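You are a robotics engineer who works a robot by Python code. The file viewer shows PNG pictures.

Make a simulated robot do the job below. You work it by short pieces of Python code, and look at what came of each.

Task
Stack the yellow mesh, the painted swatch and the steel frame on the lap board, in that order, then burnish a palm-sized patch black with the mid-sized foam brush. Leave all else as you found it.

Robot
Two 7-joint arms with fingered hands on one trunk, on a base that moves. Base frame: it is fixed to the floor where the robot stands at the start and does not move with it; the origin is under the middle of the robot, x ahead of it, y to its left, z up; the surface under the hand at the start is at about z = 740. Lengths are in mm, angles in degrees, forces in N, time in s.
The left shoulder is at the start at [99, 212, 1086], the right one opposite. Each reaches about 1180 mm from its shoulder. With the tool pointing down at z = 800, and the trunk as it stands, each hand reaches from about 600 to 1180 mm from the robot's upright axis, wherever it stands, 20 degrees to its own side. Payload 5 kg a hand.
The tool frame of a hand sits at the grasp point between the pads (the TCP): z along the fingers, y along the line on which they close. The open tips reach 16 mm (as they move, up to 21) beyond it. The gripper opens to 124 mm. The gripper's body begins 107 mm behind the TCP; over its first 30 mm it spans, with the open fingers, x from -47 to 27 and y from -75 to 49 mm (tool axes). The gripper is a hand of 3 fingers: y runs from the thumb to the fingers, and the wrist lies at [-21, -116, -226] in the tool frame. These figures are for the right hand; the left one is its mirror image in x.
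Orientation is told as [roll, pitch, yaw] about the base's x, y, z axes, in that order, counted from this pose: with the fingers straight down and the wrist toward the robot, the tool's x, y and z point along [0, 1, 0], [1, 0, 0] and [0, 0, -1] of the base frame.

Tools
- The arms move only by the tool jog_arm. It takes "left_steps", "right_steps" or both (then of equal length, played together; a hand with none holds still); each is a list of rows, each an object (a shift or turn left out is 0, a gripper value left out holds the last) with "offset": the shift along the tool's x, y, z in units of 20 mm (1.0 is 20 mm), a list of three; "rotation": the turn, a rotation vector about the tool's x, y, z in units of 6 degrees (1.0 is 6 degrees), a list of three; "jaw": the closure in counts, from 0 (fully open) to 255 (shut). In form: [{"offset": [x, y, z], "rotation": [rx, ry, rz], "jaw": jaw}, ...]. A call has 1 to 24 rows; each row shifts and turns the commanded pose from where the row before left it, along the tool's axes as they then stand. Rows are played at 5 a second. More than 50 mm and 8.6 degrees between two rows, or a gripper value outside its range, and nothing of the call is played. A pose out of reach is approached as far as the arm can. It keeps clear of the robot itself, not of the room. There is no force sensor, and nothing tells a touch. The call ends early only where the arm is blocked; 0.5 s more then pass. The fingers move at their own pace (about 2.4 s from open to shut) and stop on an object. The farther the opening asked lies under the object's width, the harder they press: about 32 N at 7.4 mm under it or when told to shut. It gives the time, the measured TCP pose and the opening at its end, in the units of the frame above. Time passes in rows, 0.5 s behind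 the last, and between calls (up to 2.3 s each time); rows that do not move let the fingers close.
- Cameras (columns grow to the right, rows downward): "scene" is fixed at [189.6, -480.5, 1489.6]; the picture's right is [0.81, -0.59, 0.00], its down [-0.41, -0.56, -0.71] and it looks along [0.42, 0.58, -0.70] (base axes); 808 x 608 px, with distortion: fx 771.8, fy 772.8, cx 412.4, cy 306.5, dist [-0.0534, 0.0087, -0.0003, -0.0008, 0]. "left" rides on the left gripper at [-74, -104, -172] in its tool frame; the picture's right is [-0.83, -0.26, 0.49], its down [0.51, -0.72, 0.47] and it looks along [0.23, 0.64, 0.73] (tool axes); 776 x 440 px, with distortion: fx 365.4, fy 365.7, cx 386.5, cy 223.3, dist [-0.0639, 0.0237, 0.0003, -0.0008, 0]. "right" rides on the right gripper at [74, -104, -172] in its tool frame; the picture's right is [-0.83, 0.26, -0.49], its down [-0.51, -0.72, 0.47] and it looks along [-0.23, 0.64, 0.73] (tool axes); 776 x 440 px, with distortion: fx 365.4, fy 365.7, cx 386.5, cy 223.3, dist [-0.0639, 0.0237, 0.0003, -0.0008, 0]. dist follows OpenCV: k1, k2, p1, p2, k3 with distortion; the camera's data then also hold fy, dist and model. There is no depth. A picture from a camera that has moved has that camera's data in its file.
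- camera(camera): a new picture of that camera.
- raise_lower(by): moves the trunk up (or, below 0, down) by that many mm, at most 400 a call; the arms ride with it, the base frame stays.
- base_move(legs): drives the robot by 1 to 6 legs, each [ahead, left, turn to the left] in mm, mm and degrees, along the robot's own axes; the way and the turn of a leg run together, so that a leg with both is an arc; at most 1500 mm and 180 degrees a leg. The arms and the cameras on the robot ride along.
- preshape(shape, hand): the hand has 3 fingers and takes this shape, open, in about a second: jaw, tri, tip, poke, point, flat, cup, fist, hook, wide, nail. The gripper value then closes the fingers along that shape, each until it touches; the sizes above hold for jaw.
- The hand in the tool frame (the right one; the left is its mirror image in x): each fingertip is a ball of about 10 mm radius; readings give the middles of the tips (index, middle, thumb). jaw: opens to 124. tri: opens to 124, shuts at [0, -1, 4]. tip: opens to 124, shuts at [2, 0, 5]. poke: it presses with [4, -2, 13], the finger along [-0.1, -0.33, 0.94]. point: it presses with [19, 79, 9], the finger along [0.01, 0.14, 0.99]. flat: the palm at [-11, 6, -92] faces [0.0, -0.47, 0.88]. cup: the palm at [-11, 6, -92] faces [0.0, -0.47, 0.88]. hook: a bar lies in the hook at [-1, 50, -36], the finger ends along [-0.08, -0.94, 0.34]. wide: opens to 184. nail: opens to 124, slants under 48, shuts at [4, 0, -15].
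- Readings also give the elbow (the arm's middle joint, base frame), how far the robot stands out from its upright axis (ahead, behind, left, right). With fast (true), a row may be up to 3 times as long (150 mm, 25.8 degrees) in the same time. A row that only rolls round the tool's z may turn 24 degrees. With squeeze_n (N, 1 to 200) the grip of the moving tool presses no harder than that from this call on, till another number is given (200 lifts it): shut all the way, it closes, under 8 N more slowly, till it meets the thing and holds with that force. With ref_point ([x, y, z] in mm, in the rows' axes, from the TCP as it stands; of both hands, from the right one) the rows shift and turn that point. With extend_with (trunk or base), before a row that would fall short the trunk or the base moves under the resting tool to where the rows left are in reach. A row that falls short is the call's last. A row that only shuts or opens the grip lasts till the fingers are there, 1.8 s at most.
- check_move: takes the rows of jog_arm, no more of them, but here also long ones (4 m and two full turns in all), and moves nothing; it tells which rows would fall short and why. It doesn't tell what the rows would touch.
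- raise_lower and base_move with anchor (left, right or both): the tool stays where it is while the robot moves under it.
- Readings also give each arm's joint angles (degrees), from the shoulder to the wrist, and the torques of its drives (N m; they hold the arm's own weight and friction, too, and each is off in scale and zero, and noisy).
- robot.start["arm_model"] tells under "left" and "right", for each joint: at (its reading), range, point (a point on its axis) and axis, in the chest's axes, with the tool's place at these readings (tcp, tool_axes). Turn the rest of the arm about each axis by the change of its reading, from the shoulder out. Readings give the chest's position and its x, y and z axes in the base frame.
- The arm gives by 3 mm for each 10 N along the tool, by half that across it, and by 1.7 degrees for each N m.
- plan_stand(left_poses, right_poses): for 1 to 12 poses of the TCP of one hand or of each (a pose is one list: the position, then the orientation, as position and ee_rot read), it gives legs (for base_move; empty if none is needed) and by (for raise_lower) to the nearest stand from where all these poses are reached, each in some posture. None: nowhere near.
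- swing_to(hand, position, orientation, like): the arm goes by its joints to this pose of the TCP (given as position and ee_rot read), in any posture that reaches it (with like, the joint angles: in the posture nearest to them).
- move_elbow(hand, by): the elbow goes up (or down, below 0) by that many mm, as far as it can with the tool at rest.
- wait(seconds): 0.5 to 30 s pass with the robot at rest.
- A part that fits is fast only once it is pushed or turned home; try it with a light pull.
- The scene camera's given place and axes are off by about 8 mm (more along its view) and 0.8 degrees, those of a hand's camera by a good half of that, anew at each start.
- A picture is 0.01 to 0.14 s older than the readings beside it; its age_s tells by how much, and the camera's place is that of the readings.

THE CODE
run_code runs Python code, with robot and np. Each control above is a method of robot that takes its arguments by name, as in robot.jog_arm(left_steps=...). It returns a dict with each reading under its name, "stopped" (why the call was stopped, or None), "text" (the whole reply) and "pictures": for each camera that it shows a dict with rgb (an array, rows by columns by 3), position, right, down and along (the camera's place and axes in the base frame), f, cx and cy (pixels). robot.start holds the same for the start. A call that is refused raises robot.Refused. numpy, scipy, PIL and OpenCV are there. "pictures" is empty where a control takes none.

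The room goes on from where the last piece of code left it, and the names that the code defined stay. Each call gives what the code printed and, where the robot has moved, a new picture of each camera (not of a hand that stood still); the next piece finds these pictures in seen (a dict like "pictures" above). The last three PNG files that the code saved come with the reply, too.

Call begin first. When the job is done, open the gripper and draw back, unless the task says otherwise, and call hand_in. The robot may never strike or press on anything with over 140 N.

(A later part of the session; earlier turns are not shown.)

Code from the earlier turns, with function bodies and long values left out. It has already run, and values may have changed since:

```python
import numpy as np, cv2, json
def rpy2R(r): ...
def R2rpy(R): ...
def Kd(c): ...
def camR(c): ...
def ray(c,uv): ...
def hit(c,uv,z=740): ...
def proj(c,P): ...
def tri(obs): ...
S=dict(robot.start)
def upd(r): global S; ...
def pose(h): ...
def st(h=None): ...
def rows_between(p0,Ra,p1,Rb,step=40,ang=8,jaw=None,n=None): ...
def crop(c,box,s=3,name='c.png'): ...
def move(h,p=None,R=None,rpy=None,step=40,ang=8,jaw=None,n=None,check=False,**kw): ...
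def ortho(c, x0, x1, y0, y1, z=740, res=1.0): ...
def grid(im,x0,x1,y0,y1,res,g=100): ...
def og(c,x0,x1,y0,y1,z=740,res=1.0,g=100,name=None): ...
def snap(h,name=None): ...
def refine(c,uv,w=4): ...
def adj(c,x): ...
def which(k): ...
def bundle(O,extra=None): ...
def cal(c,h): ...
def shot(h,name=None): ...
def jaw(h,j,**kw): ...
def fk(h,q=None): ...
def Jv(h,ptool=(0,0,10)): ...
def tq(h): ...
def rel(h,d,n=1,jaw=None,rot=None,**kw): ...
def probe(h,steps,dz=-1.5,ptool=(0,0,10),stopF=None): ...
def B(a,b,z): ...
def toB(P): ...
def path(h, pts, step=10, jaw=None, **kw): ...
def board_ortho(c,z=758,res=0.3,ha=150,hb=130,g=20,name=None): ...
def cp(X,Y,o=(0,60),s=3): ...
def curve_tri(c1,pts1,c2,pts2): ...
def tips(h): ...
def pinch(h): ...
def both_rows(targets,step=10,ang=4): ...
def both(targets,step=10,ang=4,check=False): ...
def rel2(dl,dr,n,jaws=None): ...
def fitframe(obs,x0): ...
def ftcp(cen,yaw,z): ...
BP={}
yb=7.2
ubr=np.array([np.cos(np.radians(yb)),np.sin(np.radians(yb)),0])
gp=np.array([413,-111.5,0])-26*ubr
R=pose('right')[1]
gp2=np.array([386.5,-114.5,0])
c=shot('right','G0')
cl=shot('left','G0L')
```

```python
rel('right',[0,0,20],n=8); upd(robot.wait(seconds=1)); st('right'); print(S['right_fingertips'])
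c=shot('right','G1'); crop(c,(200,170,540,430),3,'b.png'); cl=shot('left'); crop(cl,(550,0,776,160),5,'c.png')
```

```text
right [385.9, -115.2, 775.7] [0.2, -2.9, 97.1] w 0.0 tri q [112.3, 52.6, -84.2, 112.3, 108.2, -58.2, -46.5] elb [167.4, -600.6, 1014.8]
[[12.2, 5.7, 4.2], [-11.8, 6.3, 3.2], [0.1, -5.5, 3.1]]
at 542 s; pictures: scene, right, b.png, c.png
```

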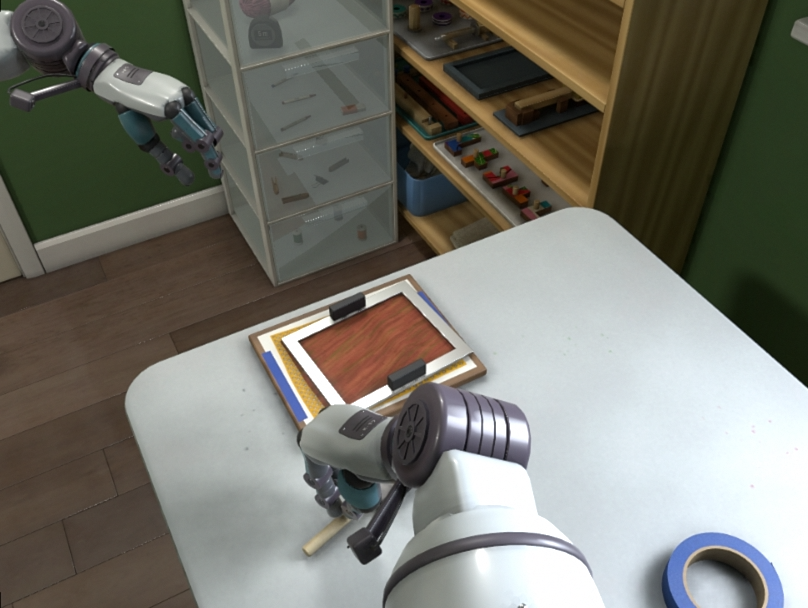

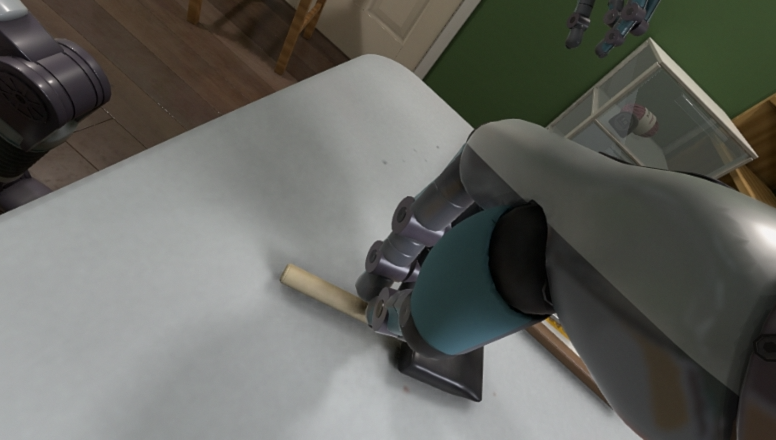

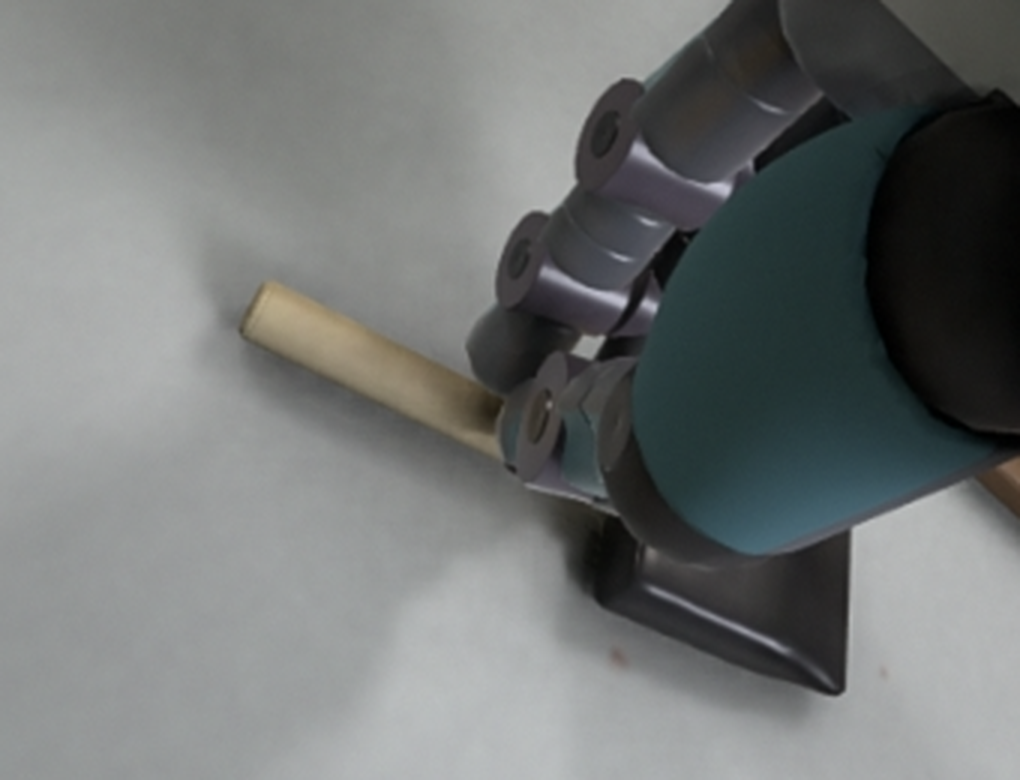

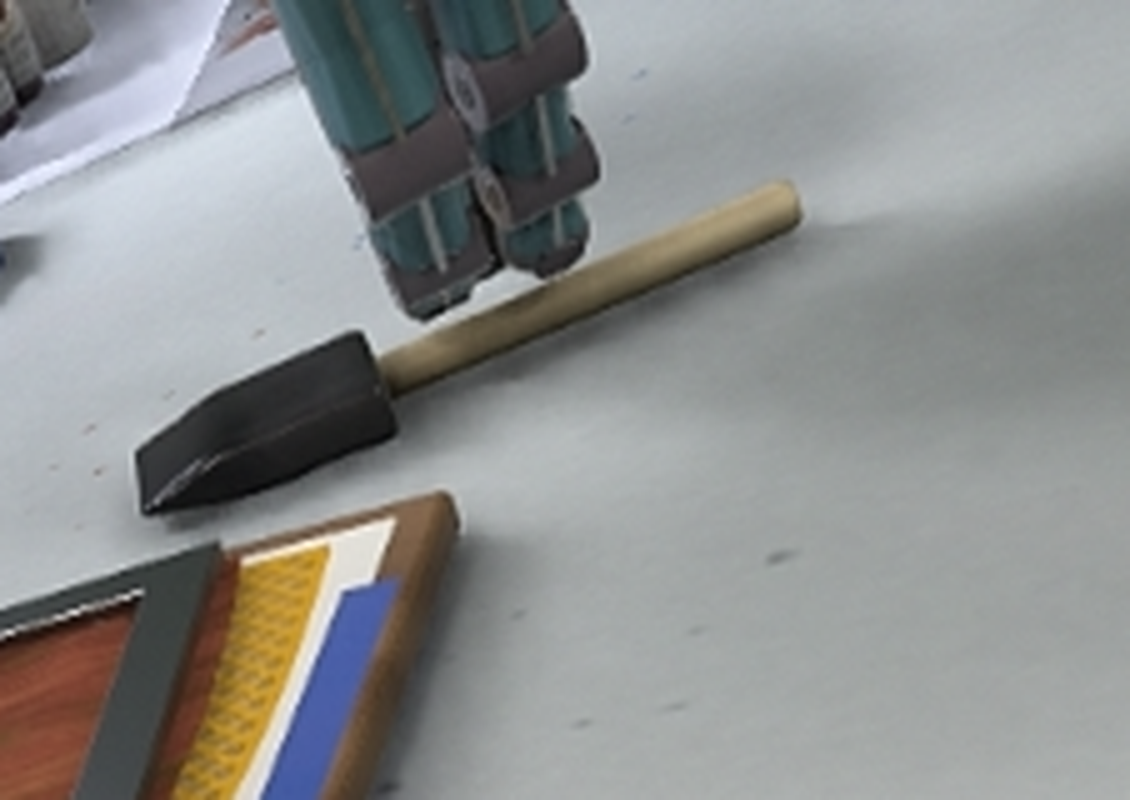

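```python
print(S.keys())
st('right'); st('left')
```

```text
dict_keys(['stopped', 'text', 'clock', 'left_position', 'left_ee_rot', 'left_width', 'left_shape', 'left_fingertips', 'left_joint angles', 'left_joint torques', 'left_elbow', 'right_position', 'right_ee_rot', 'right_width', 'right_shape', 'right_fingertips', 'right_joint angles', 'right_joint torques', 'right_elbow', 'trunk travel left (down, up)', 'robot x, y, heading', 'stands out', 'chest position', 'chest axes', 'pictures', 'arm_model', "right joints allow a turn about the tool's z of", 'right hand out of reach, approached as far as the arm can', "left joints allow a turn about the tool's z of"])
right [385.9, -115.2, 775.7] [0.2, -2.9, 97.1] w 0.0 tri q [112.3, 52.6, -84.2, 112.3, 108.2, -58.2, -46.5] elb [167.4, -600.6, 1014.8]
left [480.1, 379.4, 868.9] [0.0, -24.7, -54.8] w 31.4 tip q [78.2, 81.0, -43.6, 100.8, 131.6, -45.7, -58.2] elb [-48.9, 653.4, 1031.4]
at 542 s; pictures: none, as the robot has not moved
```

```python
rel('right',[0,0,45],3)
r=upd(robot.preshape(shape='nail',hand='right')); print(r['text'])
cl=shot('left'); crop(cl,(550,0,776,160),5,'a.png')
```

```text
clock: 544.1
left_position: [480.1, 379.4, 869.0]
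left_ee_rot: [0.0, -24.7, -54.8]
left_width: 31.4
left_shape: tip
left_fingertips: [[-1.4, 26.2, 5.6], [12.7, -4.4, -57.4], [0.2, -27.6, 4.7]]
left_joint angles: [78.1, 80.9, -43.6, 100.8, 131.6, -45.7, -58.2]
left_joint torques: [35.53, 26.66, 20.92, 4.98, 1.67, 0.57, 0.43]
left_elbow: [-48.9, 653.4, 1031.4]
right_position: [385.9, -115.7, 819.5]
right_ee_rot: [0.2, -2.9, 97.1]
right_width: 112.5
right_shape: nail
right_fingertips: [[1.8, 61.8, 6.1], [-13.2, -5.2, -54.7], [-0.1, -68.9, 3.0]]
right_joint angles: [115.3, 53.0, -82.6, 113.1, 110.5, -60.8, -44.6]
right_joint torques: [32.55, 2.17, 20.67, 1.72, 0.82, 1.18, 0.21]
right_elbow: [168.0, -602.8, 1028.6]
trunk travel left (down, up): [-275.0, 288.0]
robot x, y, heading: [-238.2, -24.8, -0.6]
stands out: [763.0, 297.0, 761.0, 655.0]
chest position: [-156.0, -26.3, 1098.5]
chest axes: [[0.8078, -0.0054, -0.5895], [0.0067, 1.0, 0.0], [0.5894, -0.004, 0.8078]]
at 544 s; pictures: scene, right, a.png
```

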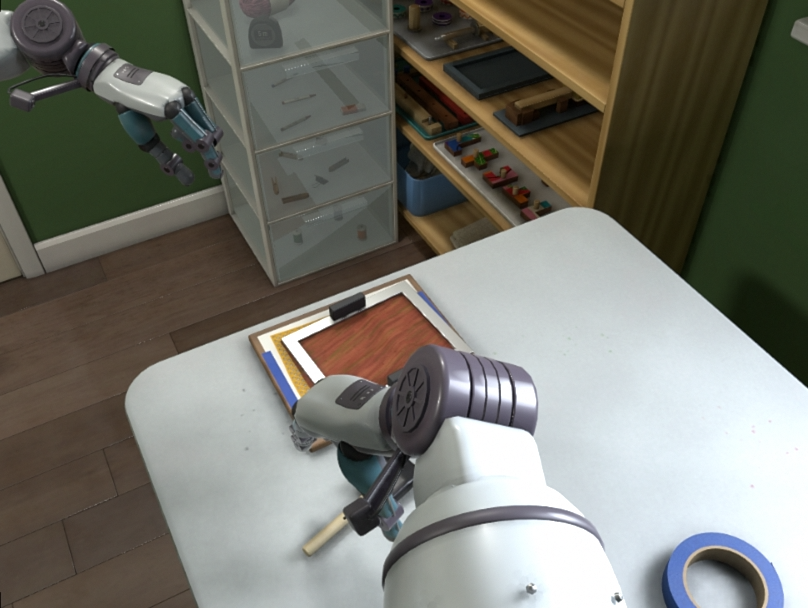

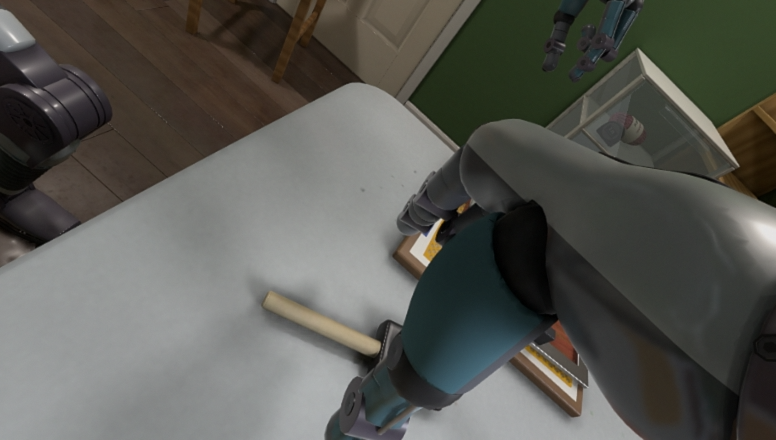

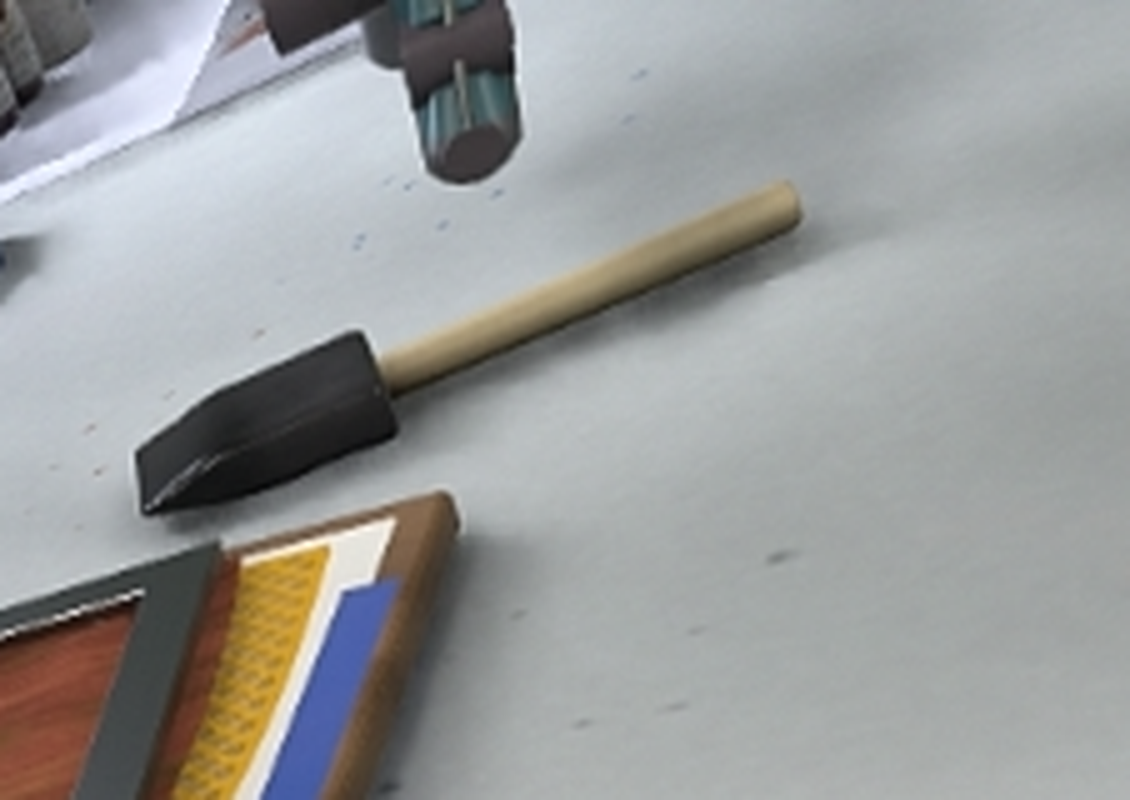

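```python
move('right',[398,-113.5,800],rpy=[0,0,97.2],step=15)
for j in [170,190,200]:
    jaw('right',j); print(j,S['right_width'],S['right_fingertips'])
print(tips('right'),pinch('right'))
cl=shot('left'); crop(cl,(550,0,776,160),5,'a.png')
cr=shot('right'); crop(cr,(200,180,560,440),3,'b.png')
```

```text
170 42.0 [[3.1, 30.6, -15.3], [-13.3, -4.4, -56.8], [2.7, -30.9, -17.2]]
190 31.7 [[3.5, 24.2, -14.2], [-13.3, -4.4, -56.8], [3.1, -26.5, -17.5]]
200 27.3 [[4.7, 22.9, -14.6], [-13.3, -4.4, -56.8], [2.9, -23.9, -17.0]]
[[ 391.1  -89.8  815.4]
 [ 412.4 -114.8  857.5]
 [ 398.9 -136.   817.6]] [ 395.  -112.9  816.5]
at 550 s; pictures: scene, right, a.png, b.png
```

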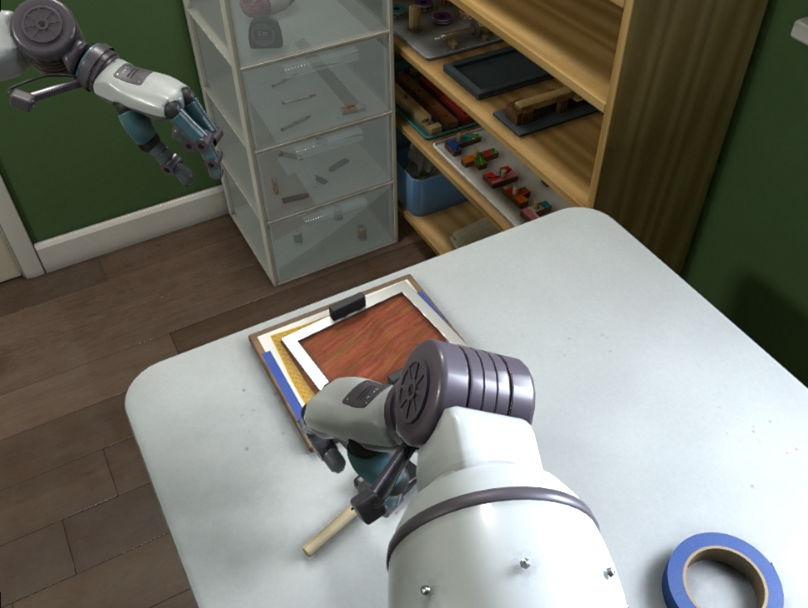

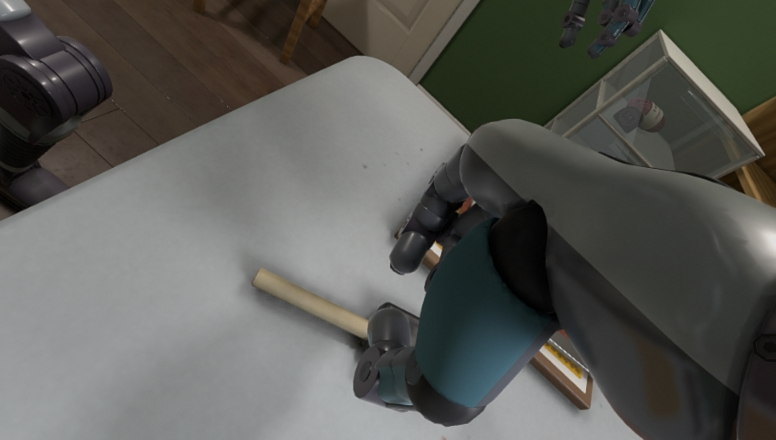

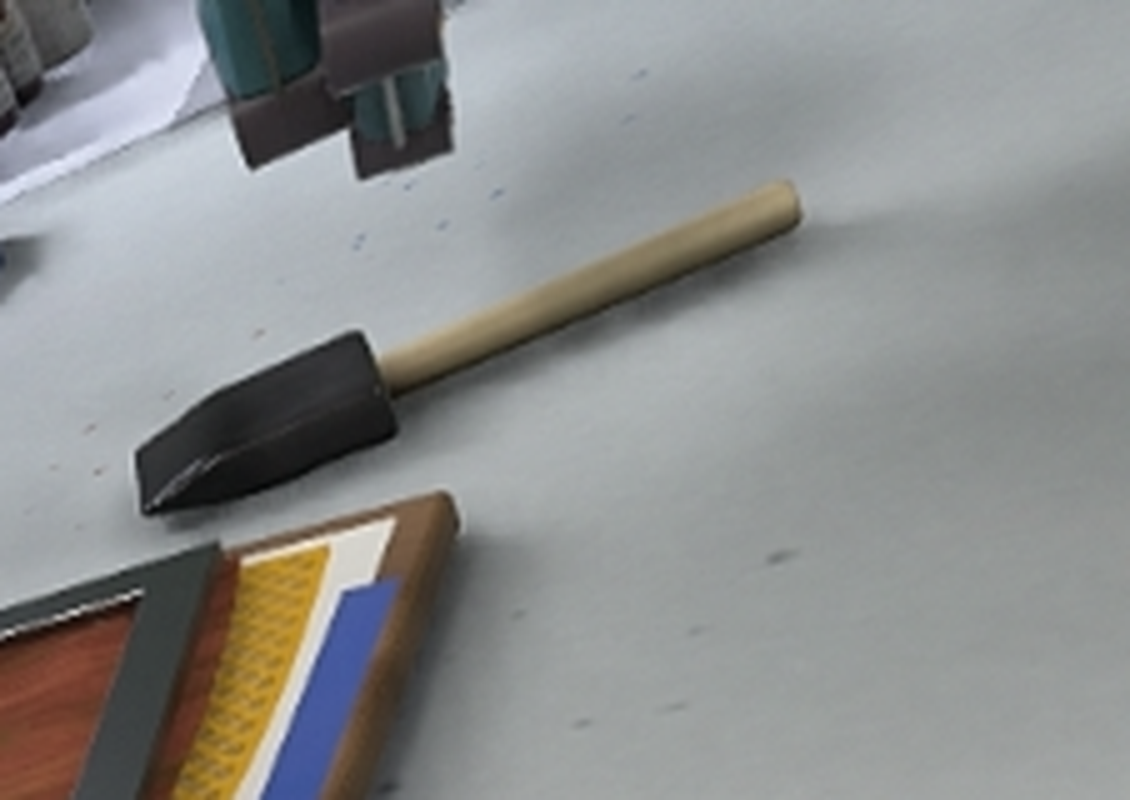

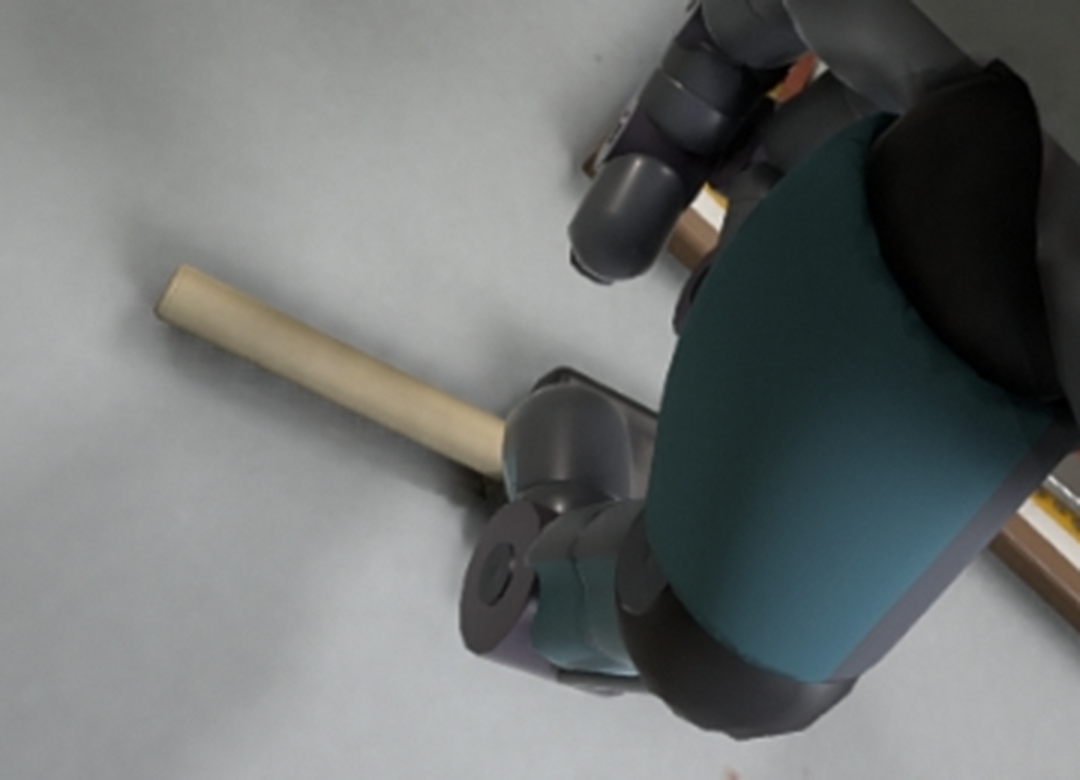

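```python
move('right',[398,-114.3,760],rpy=[0,0,97.2],step=10)
cl=shot('left'); crop(cl,(570,30,720,140),7,'a.png')
cr=shot('right'); crop(cr,(200,180,560,440),3,'b.png')
print(tips('right'))
```

```text
[[ 390.5  -93.9  774.7]
 [ 411.7 -118.9  816.8]
 [ 398.2 -140.1  776.9]]
at 552 s; pictures: scene, right, a.png, b.png
```

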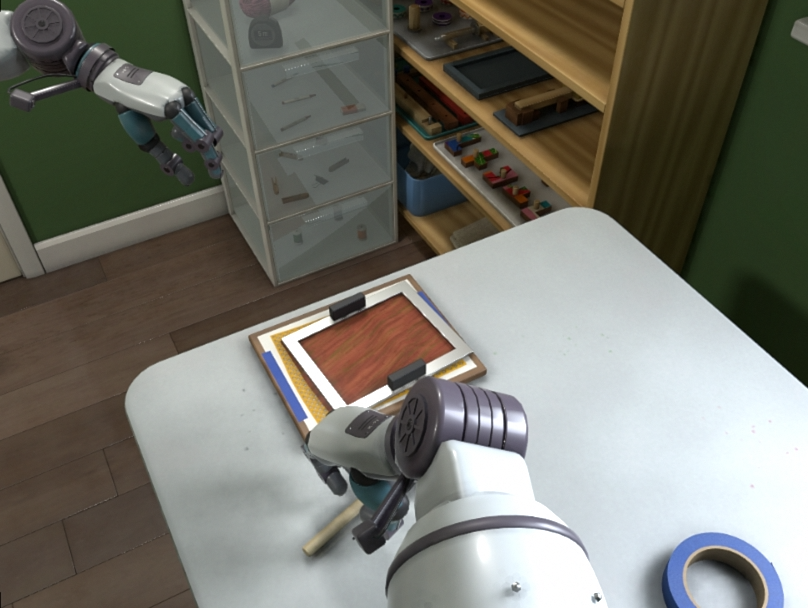

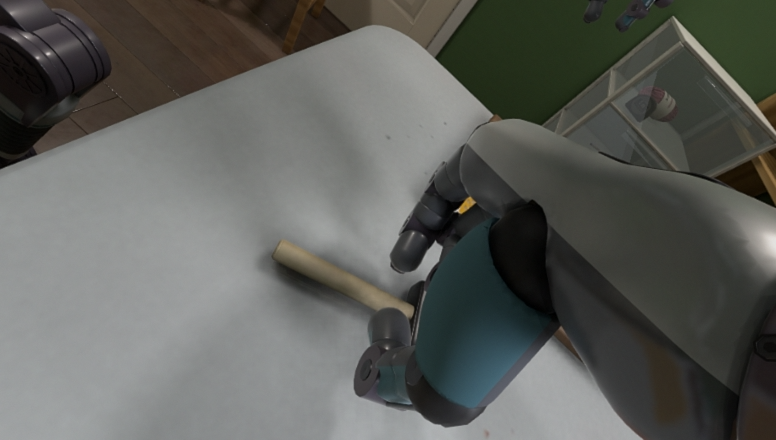

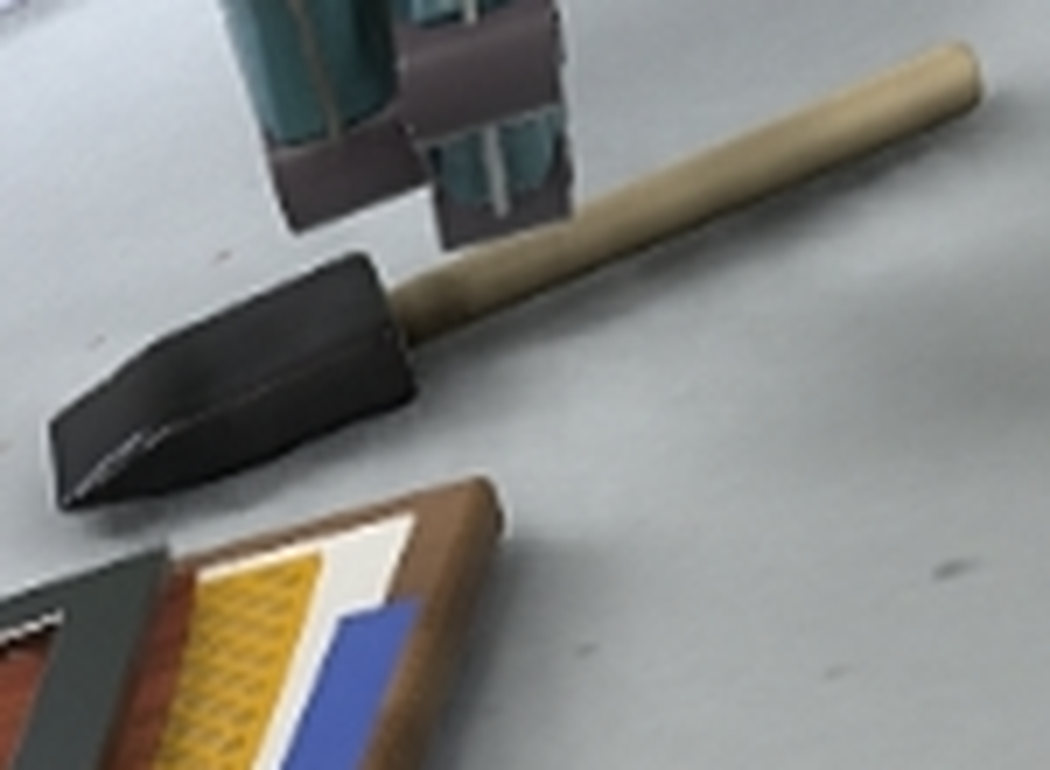

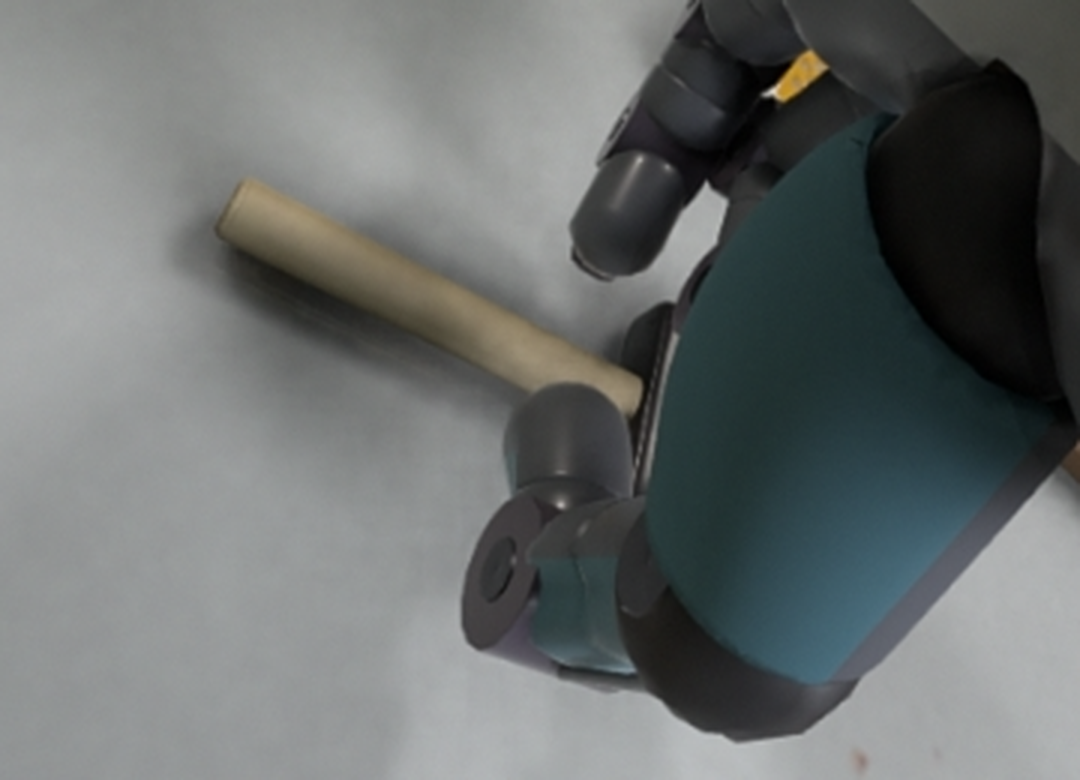

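```python
rel('right',[0,2.5,-12],3); st('right'); print(tips('right'))
probe('right',8,dz=-1.5,ptool=(3,0,-4),stopF=3)
cl=shot('left'); crop(cl,(570,30,720,140),7,'a.png')
cr=shot('right'); crop(cr,(200,180,560,440),3,'b.png')
print(tips('right'))
```

```text
right [397.4, -114.2, 749.8] [-0.2, -0.3, 97.2] w 27.2 nail q [111.6, 50.5, -85.7, 110.3, 104.6, -58.5, -45.9] elb [177.8, -582.7, 1005.8]
[[ 389.8  -92.2  764.5]
 [ 411.  -117.2  806.6]
 [ 397.5 -138.4  766.7]]
cmd 748.3 [397.1, -114.1, 747.9] [-0.2, -0.3, 97.2] Fz -0.6 [ 1.36 -0.47 -0.13 -0.19  0.06 -0.01  0.04] tipz [-14.6, -56.8, -17.0] 27.2
cmd 746.8 [396.5, -112.9, 745.6] [-0.2, -0.3, 97.2] Fz -1.4 [ 2.39 -0.43  0.13 -0.26  0.18 -0.13  0.21] tipz [-14.6, -56.8, -17.0] 27.2
cmd 745.3 [396.2, -113.9, 745.0] [-0.2, -0.3, 97.2] Fz 0.3 [ 0.65 -0.6  -1.04 -0.06  0.06 -0.11  0.04] tipz [-14.6, -56.8, -17.0] 27.2
cmd 743.8 [397.5, -113.0, 743.0] [-0.2, -0.3, 97.2] Fz -0.5 [ 1.36 -0.14 -0.29 -0.93  0.09 -0.03  0.09] tipz [-14.6, -56.8, -17.0] 27.2
cmd 742.3 [397.3, -112.9, 740.5] [-0.2, -0.3, 97.2] Fz -0.8 [ 1.83 -0.63  0.06 -0.3   0.04 -0.01  0.06] tipz [-14.6, -56.8, -17.0] 27.2
cmd 740.8 [398.8, -114.5, 739.1] [-0.2, -0.3, 97.2] Fz -0.7 [ 1.34 -0.42 -0.34  0.26  0.01  0.05  0.11] tipz [-14.6, -56.8, -17.0] 27.2
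cmd 739.3 [397.4, -113.3, 737.2] [-0.2, -0.3, 97.2] Fz -1.4 [ 1.27  0.54 -0.09 -0.22  0.18  0.05  0.13] tipz [-14.6, -56.8, -17.0] 27.2
cmd 737.8 [397.6, -113.7, 736.1] [-0.2, -0.3, 97.2] Fz -0.1 [ 0.91 -0.52 -0.33 -0.86 -0.03  0.03  0.09] tipz [-14.6, -56.8, -17.0] 27.2
[[ 390.   -91.7  750.8]
 [ 411.2 -116.7  792.9]
 [ 397.7 -137.9  753. ]]
at 557 s; pictures: scene, right, a.png, b.png
```

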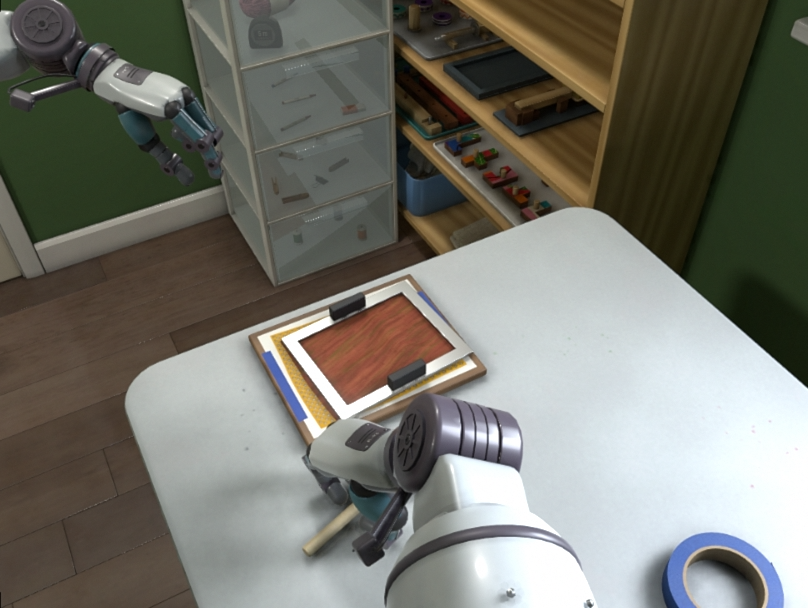

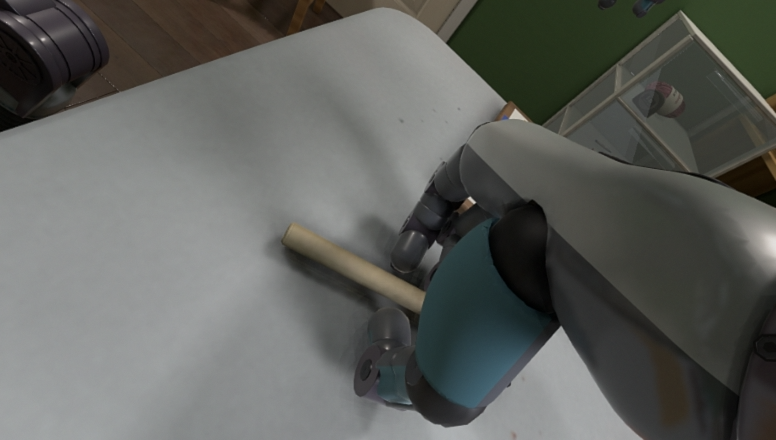

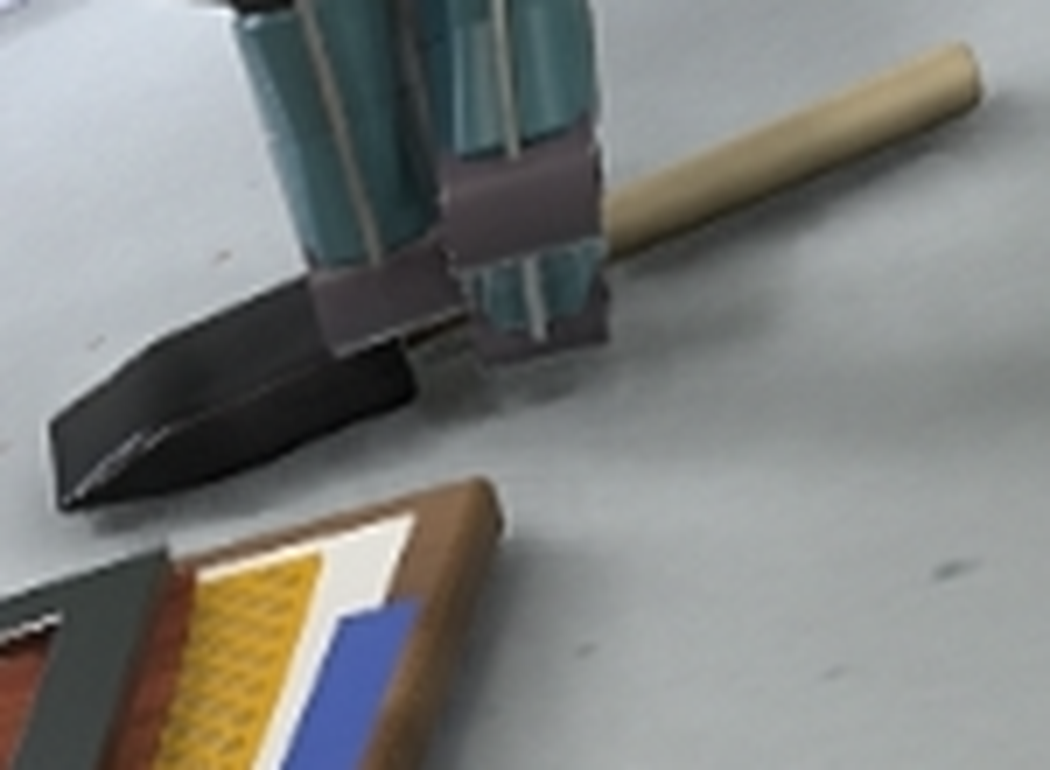

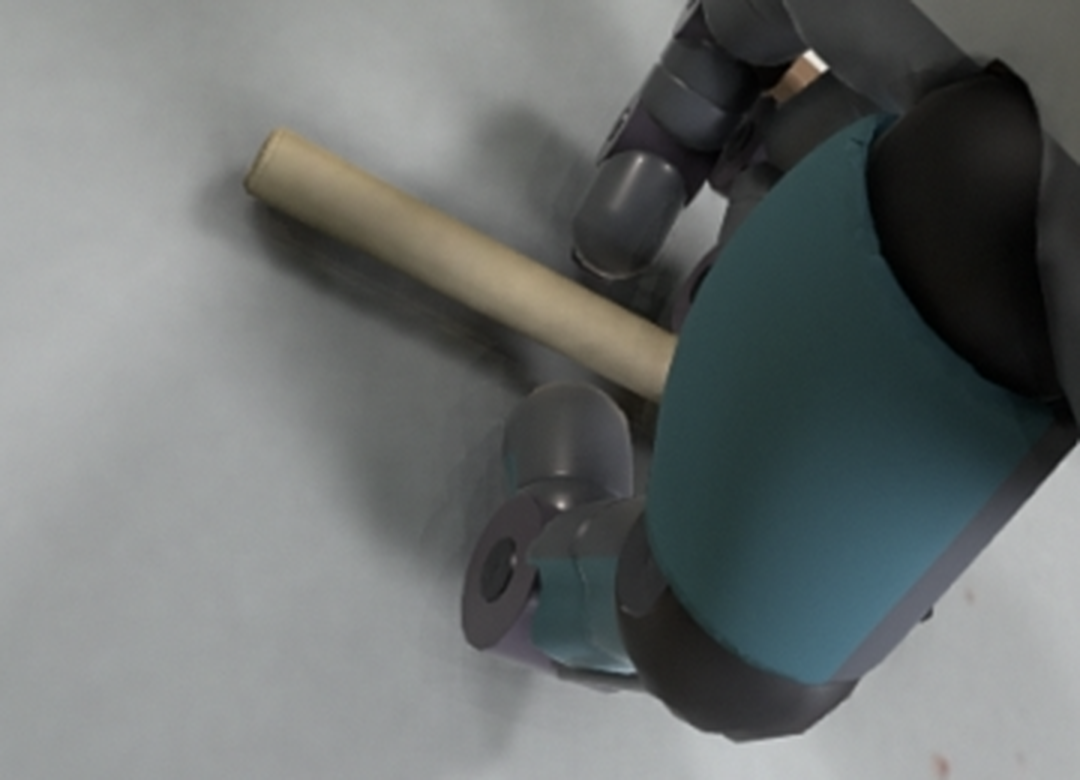

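```python
probe('right',6,dz=-1.0,ptool=(3,0,-4),stopF=2.5)
cl=shot('left'); crop(cl,(570,30,720,140),7,'a.png')
cr=shot('right'); crop(cr,(200,180,560,440),3,'b.png')
print(tips('right'))
```

```text
cmd 735.1 [396.5, -113.2, 735.1] [-0.2, -0.3, 97.2] Fz -2.1 [ 0.84 -0.56  1.42  0.98  0.24  0.01 -0.03] tipz [-14.6, -56.8, -17.0] 27.2
cmd 734.1 [396.4, -113.0, 734.7] [-0.2, -0.4, 97.2] Fz 2.0 [-0.07  0.56 -1.14  0.52 -0.27 -0.13 -0.04] tipz [-14.6, -56.8, -17.0] 27.2
cmd 733.1 [397.1, -112.3, 735.2] [-0.1, -0.4, 97.2] Fz 4.0 [-2.44  1.45 -2.04 -0.06 -0.22 -0.42 -0.11] tipz [-14.8, -56.8, -17.0] 26.2
[[ 390.1  -90.5  750.2]
 [ 410.8 -115.4  792. ]
 [ 397.2 -136.5  752. ]]
at 559 s; pictures: scene, a.png, b.png
```

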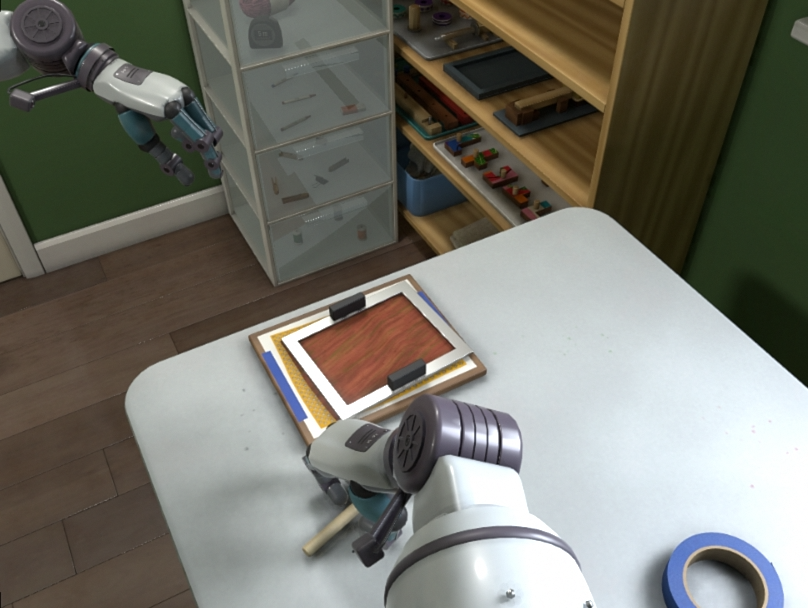

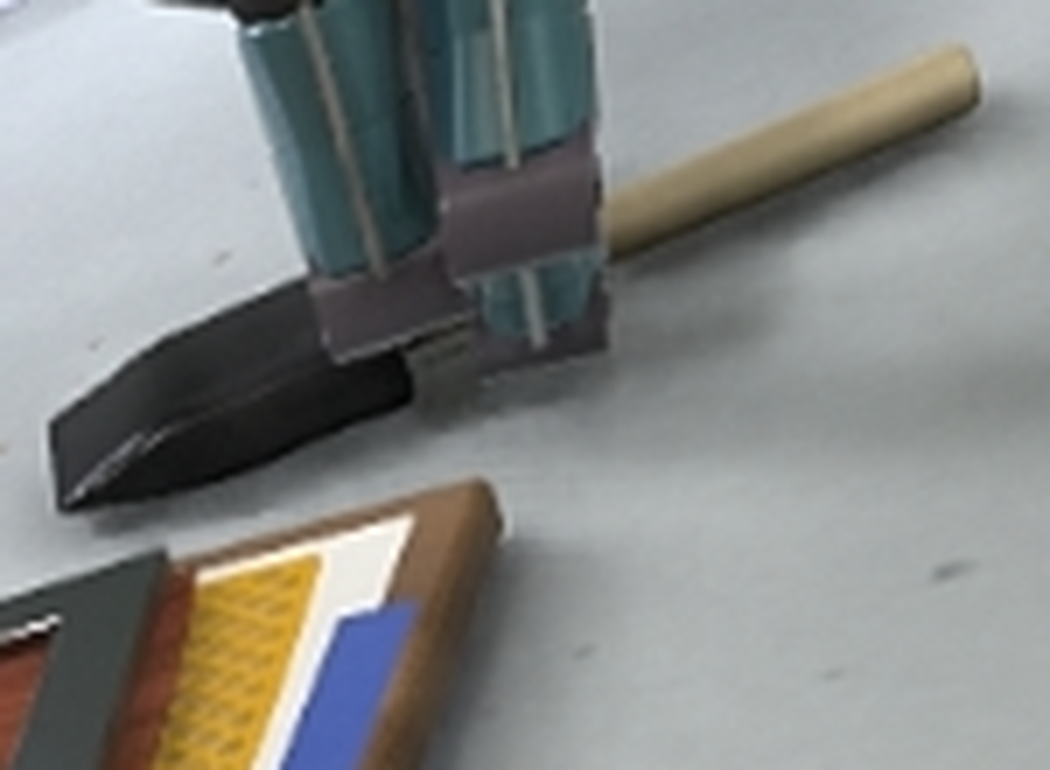

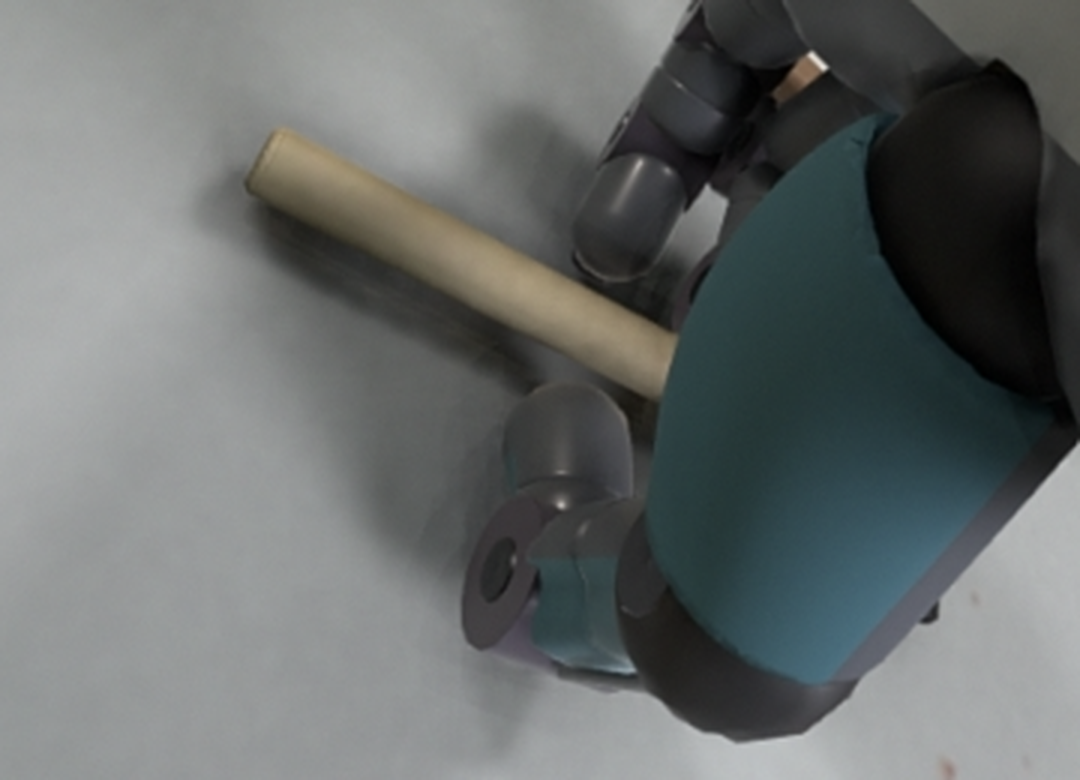

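```python
jaw('right',255,squeeze_n=5); print(S['right_width'],S['right_fingertips'])
upd(robot.wait(seconds=1.0)); print(S['right_width'],S['right_fingertips']); st('right')
cl=shot('left'); crop(cl,(570,30,720,140),7,'a.png')
cr=shot('right'); crop(cr,(200,180,560,440),3,'b.png')
print(tips('right'))
```

```text
8.8 [[6.3, 11.7, -15.8], [-12.7, -4.0, -62.6], [3.4, -17.3, -16.6]]
8.7 [[6.3, 11.7, -15.8], [-12.5, -4.0, -68.6], [3.4, -17.3, -16.6]]
right [396.7, -112.8, 733.8] [-0.1, -0.3, 97.2] w 8.7 nail q [111.5, 50.3, -87.0, 109.9, 104.5, -57.2, -46.6] elb [177.9, -582.3, 1001.7]
[[ 389.  -102.1  749.7]
 [ 409.5 -115.6  802.4]
 [ 395.5 -130.5  750.3]]
at 562 s; pictures: scene, right, a.png, b.png
```

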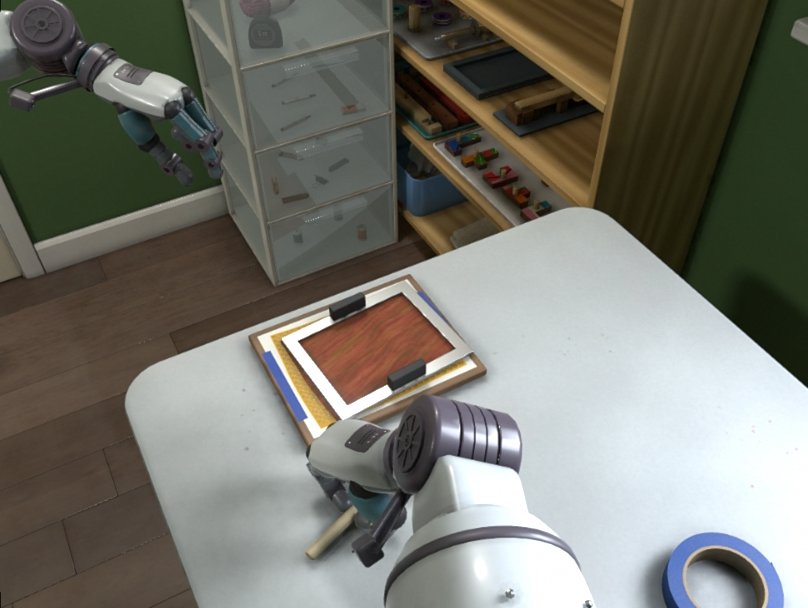

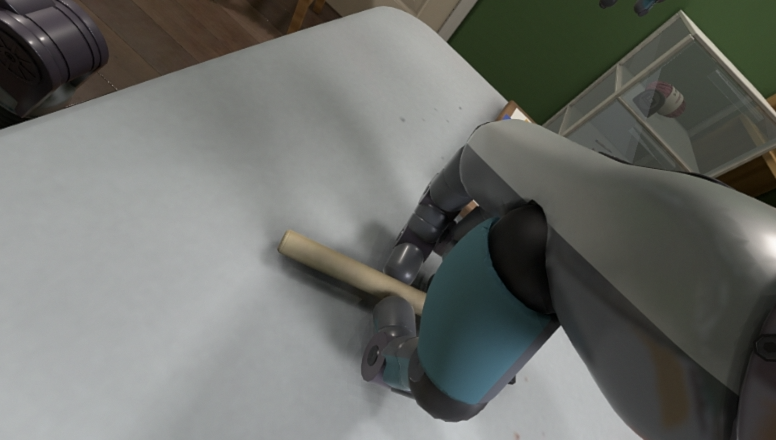

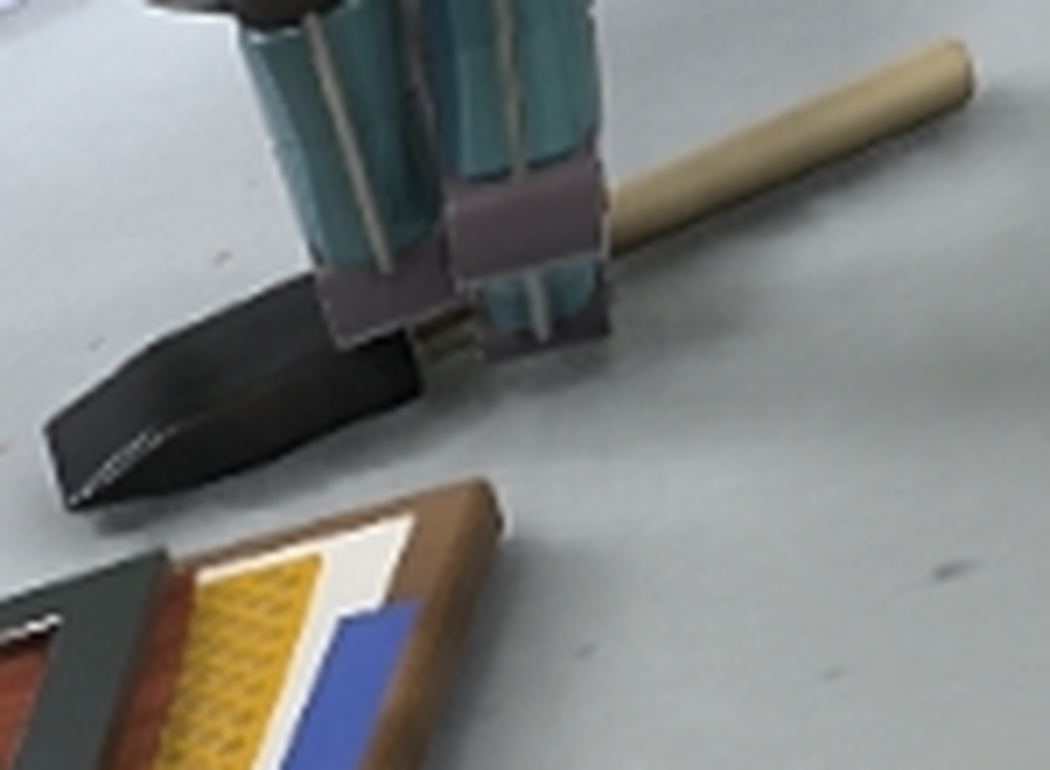

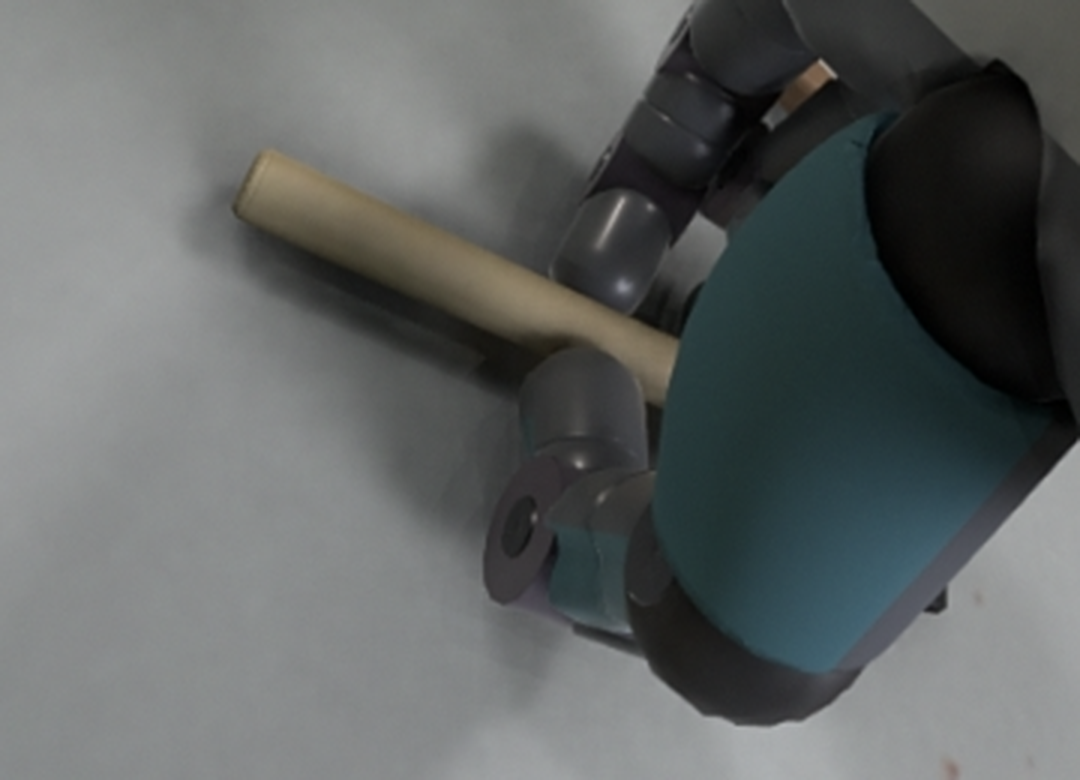

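```python
rel('right',[0,0,16],2); print(S['right_width'],S['right_fingertips']); st('right')
cl=shot('left'); crop(cl,(570,30,720,140),7,'a.png')
cr=shot('right'); crop(cr,(200,180,560,440),3,'b.png')
```

```text
8.6 [[5.7, 12.7, -14.7], [-12.5, -4.0, -68.6], [3.4, -17.3, -16.6]]
right [397.0, -114.2, 749.0] [-0.1, -0.2, 97.2] w 8.6 nail q [112.2, 50.5, -86.2, 110.3, 105.0, -58.2, -46.1] elb [176.9, -587.8, 1007.0]
at 562 s; pictures: scene, right, a.png, b.png
```

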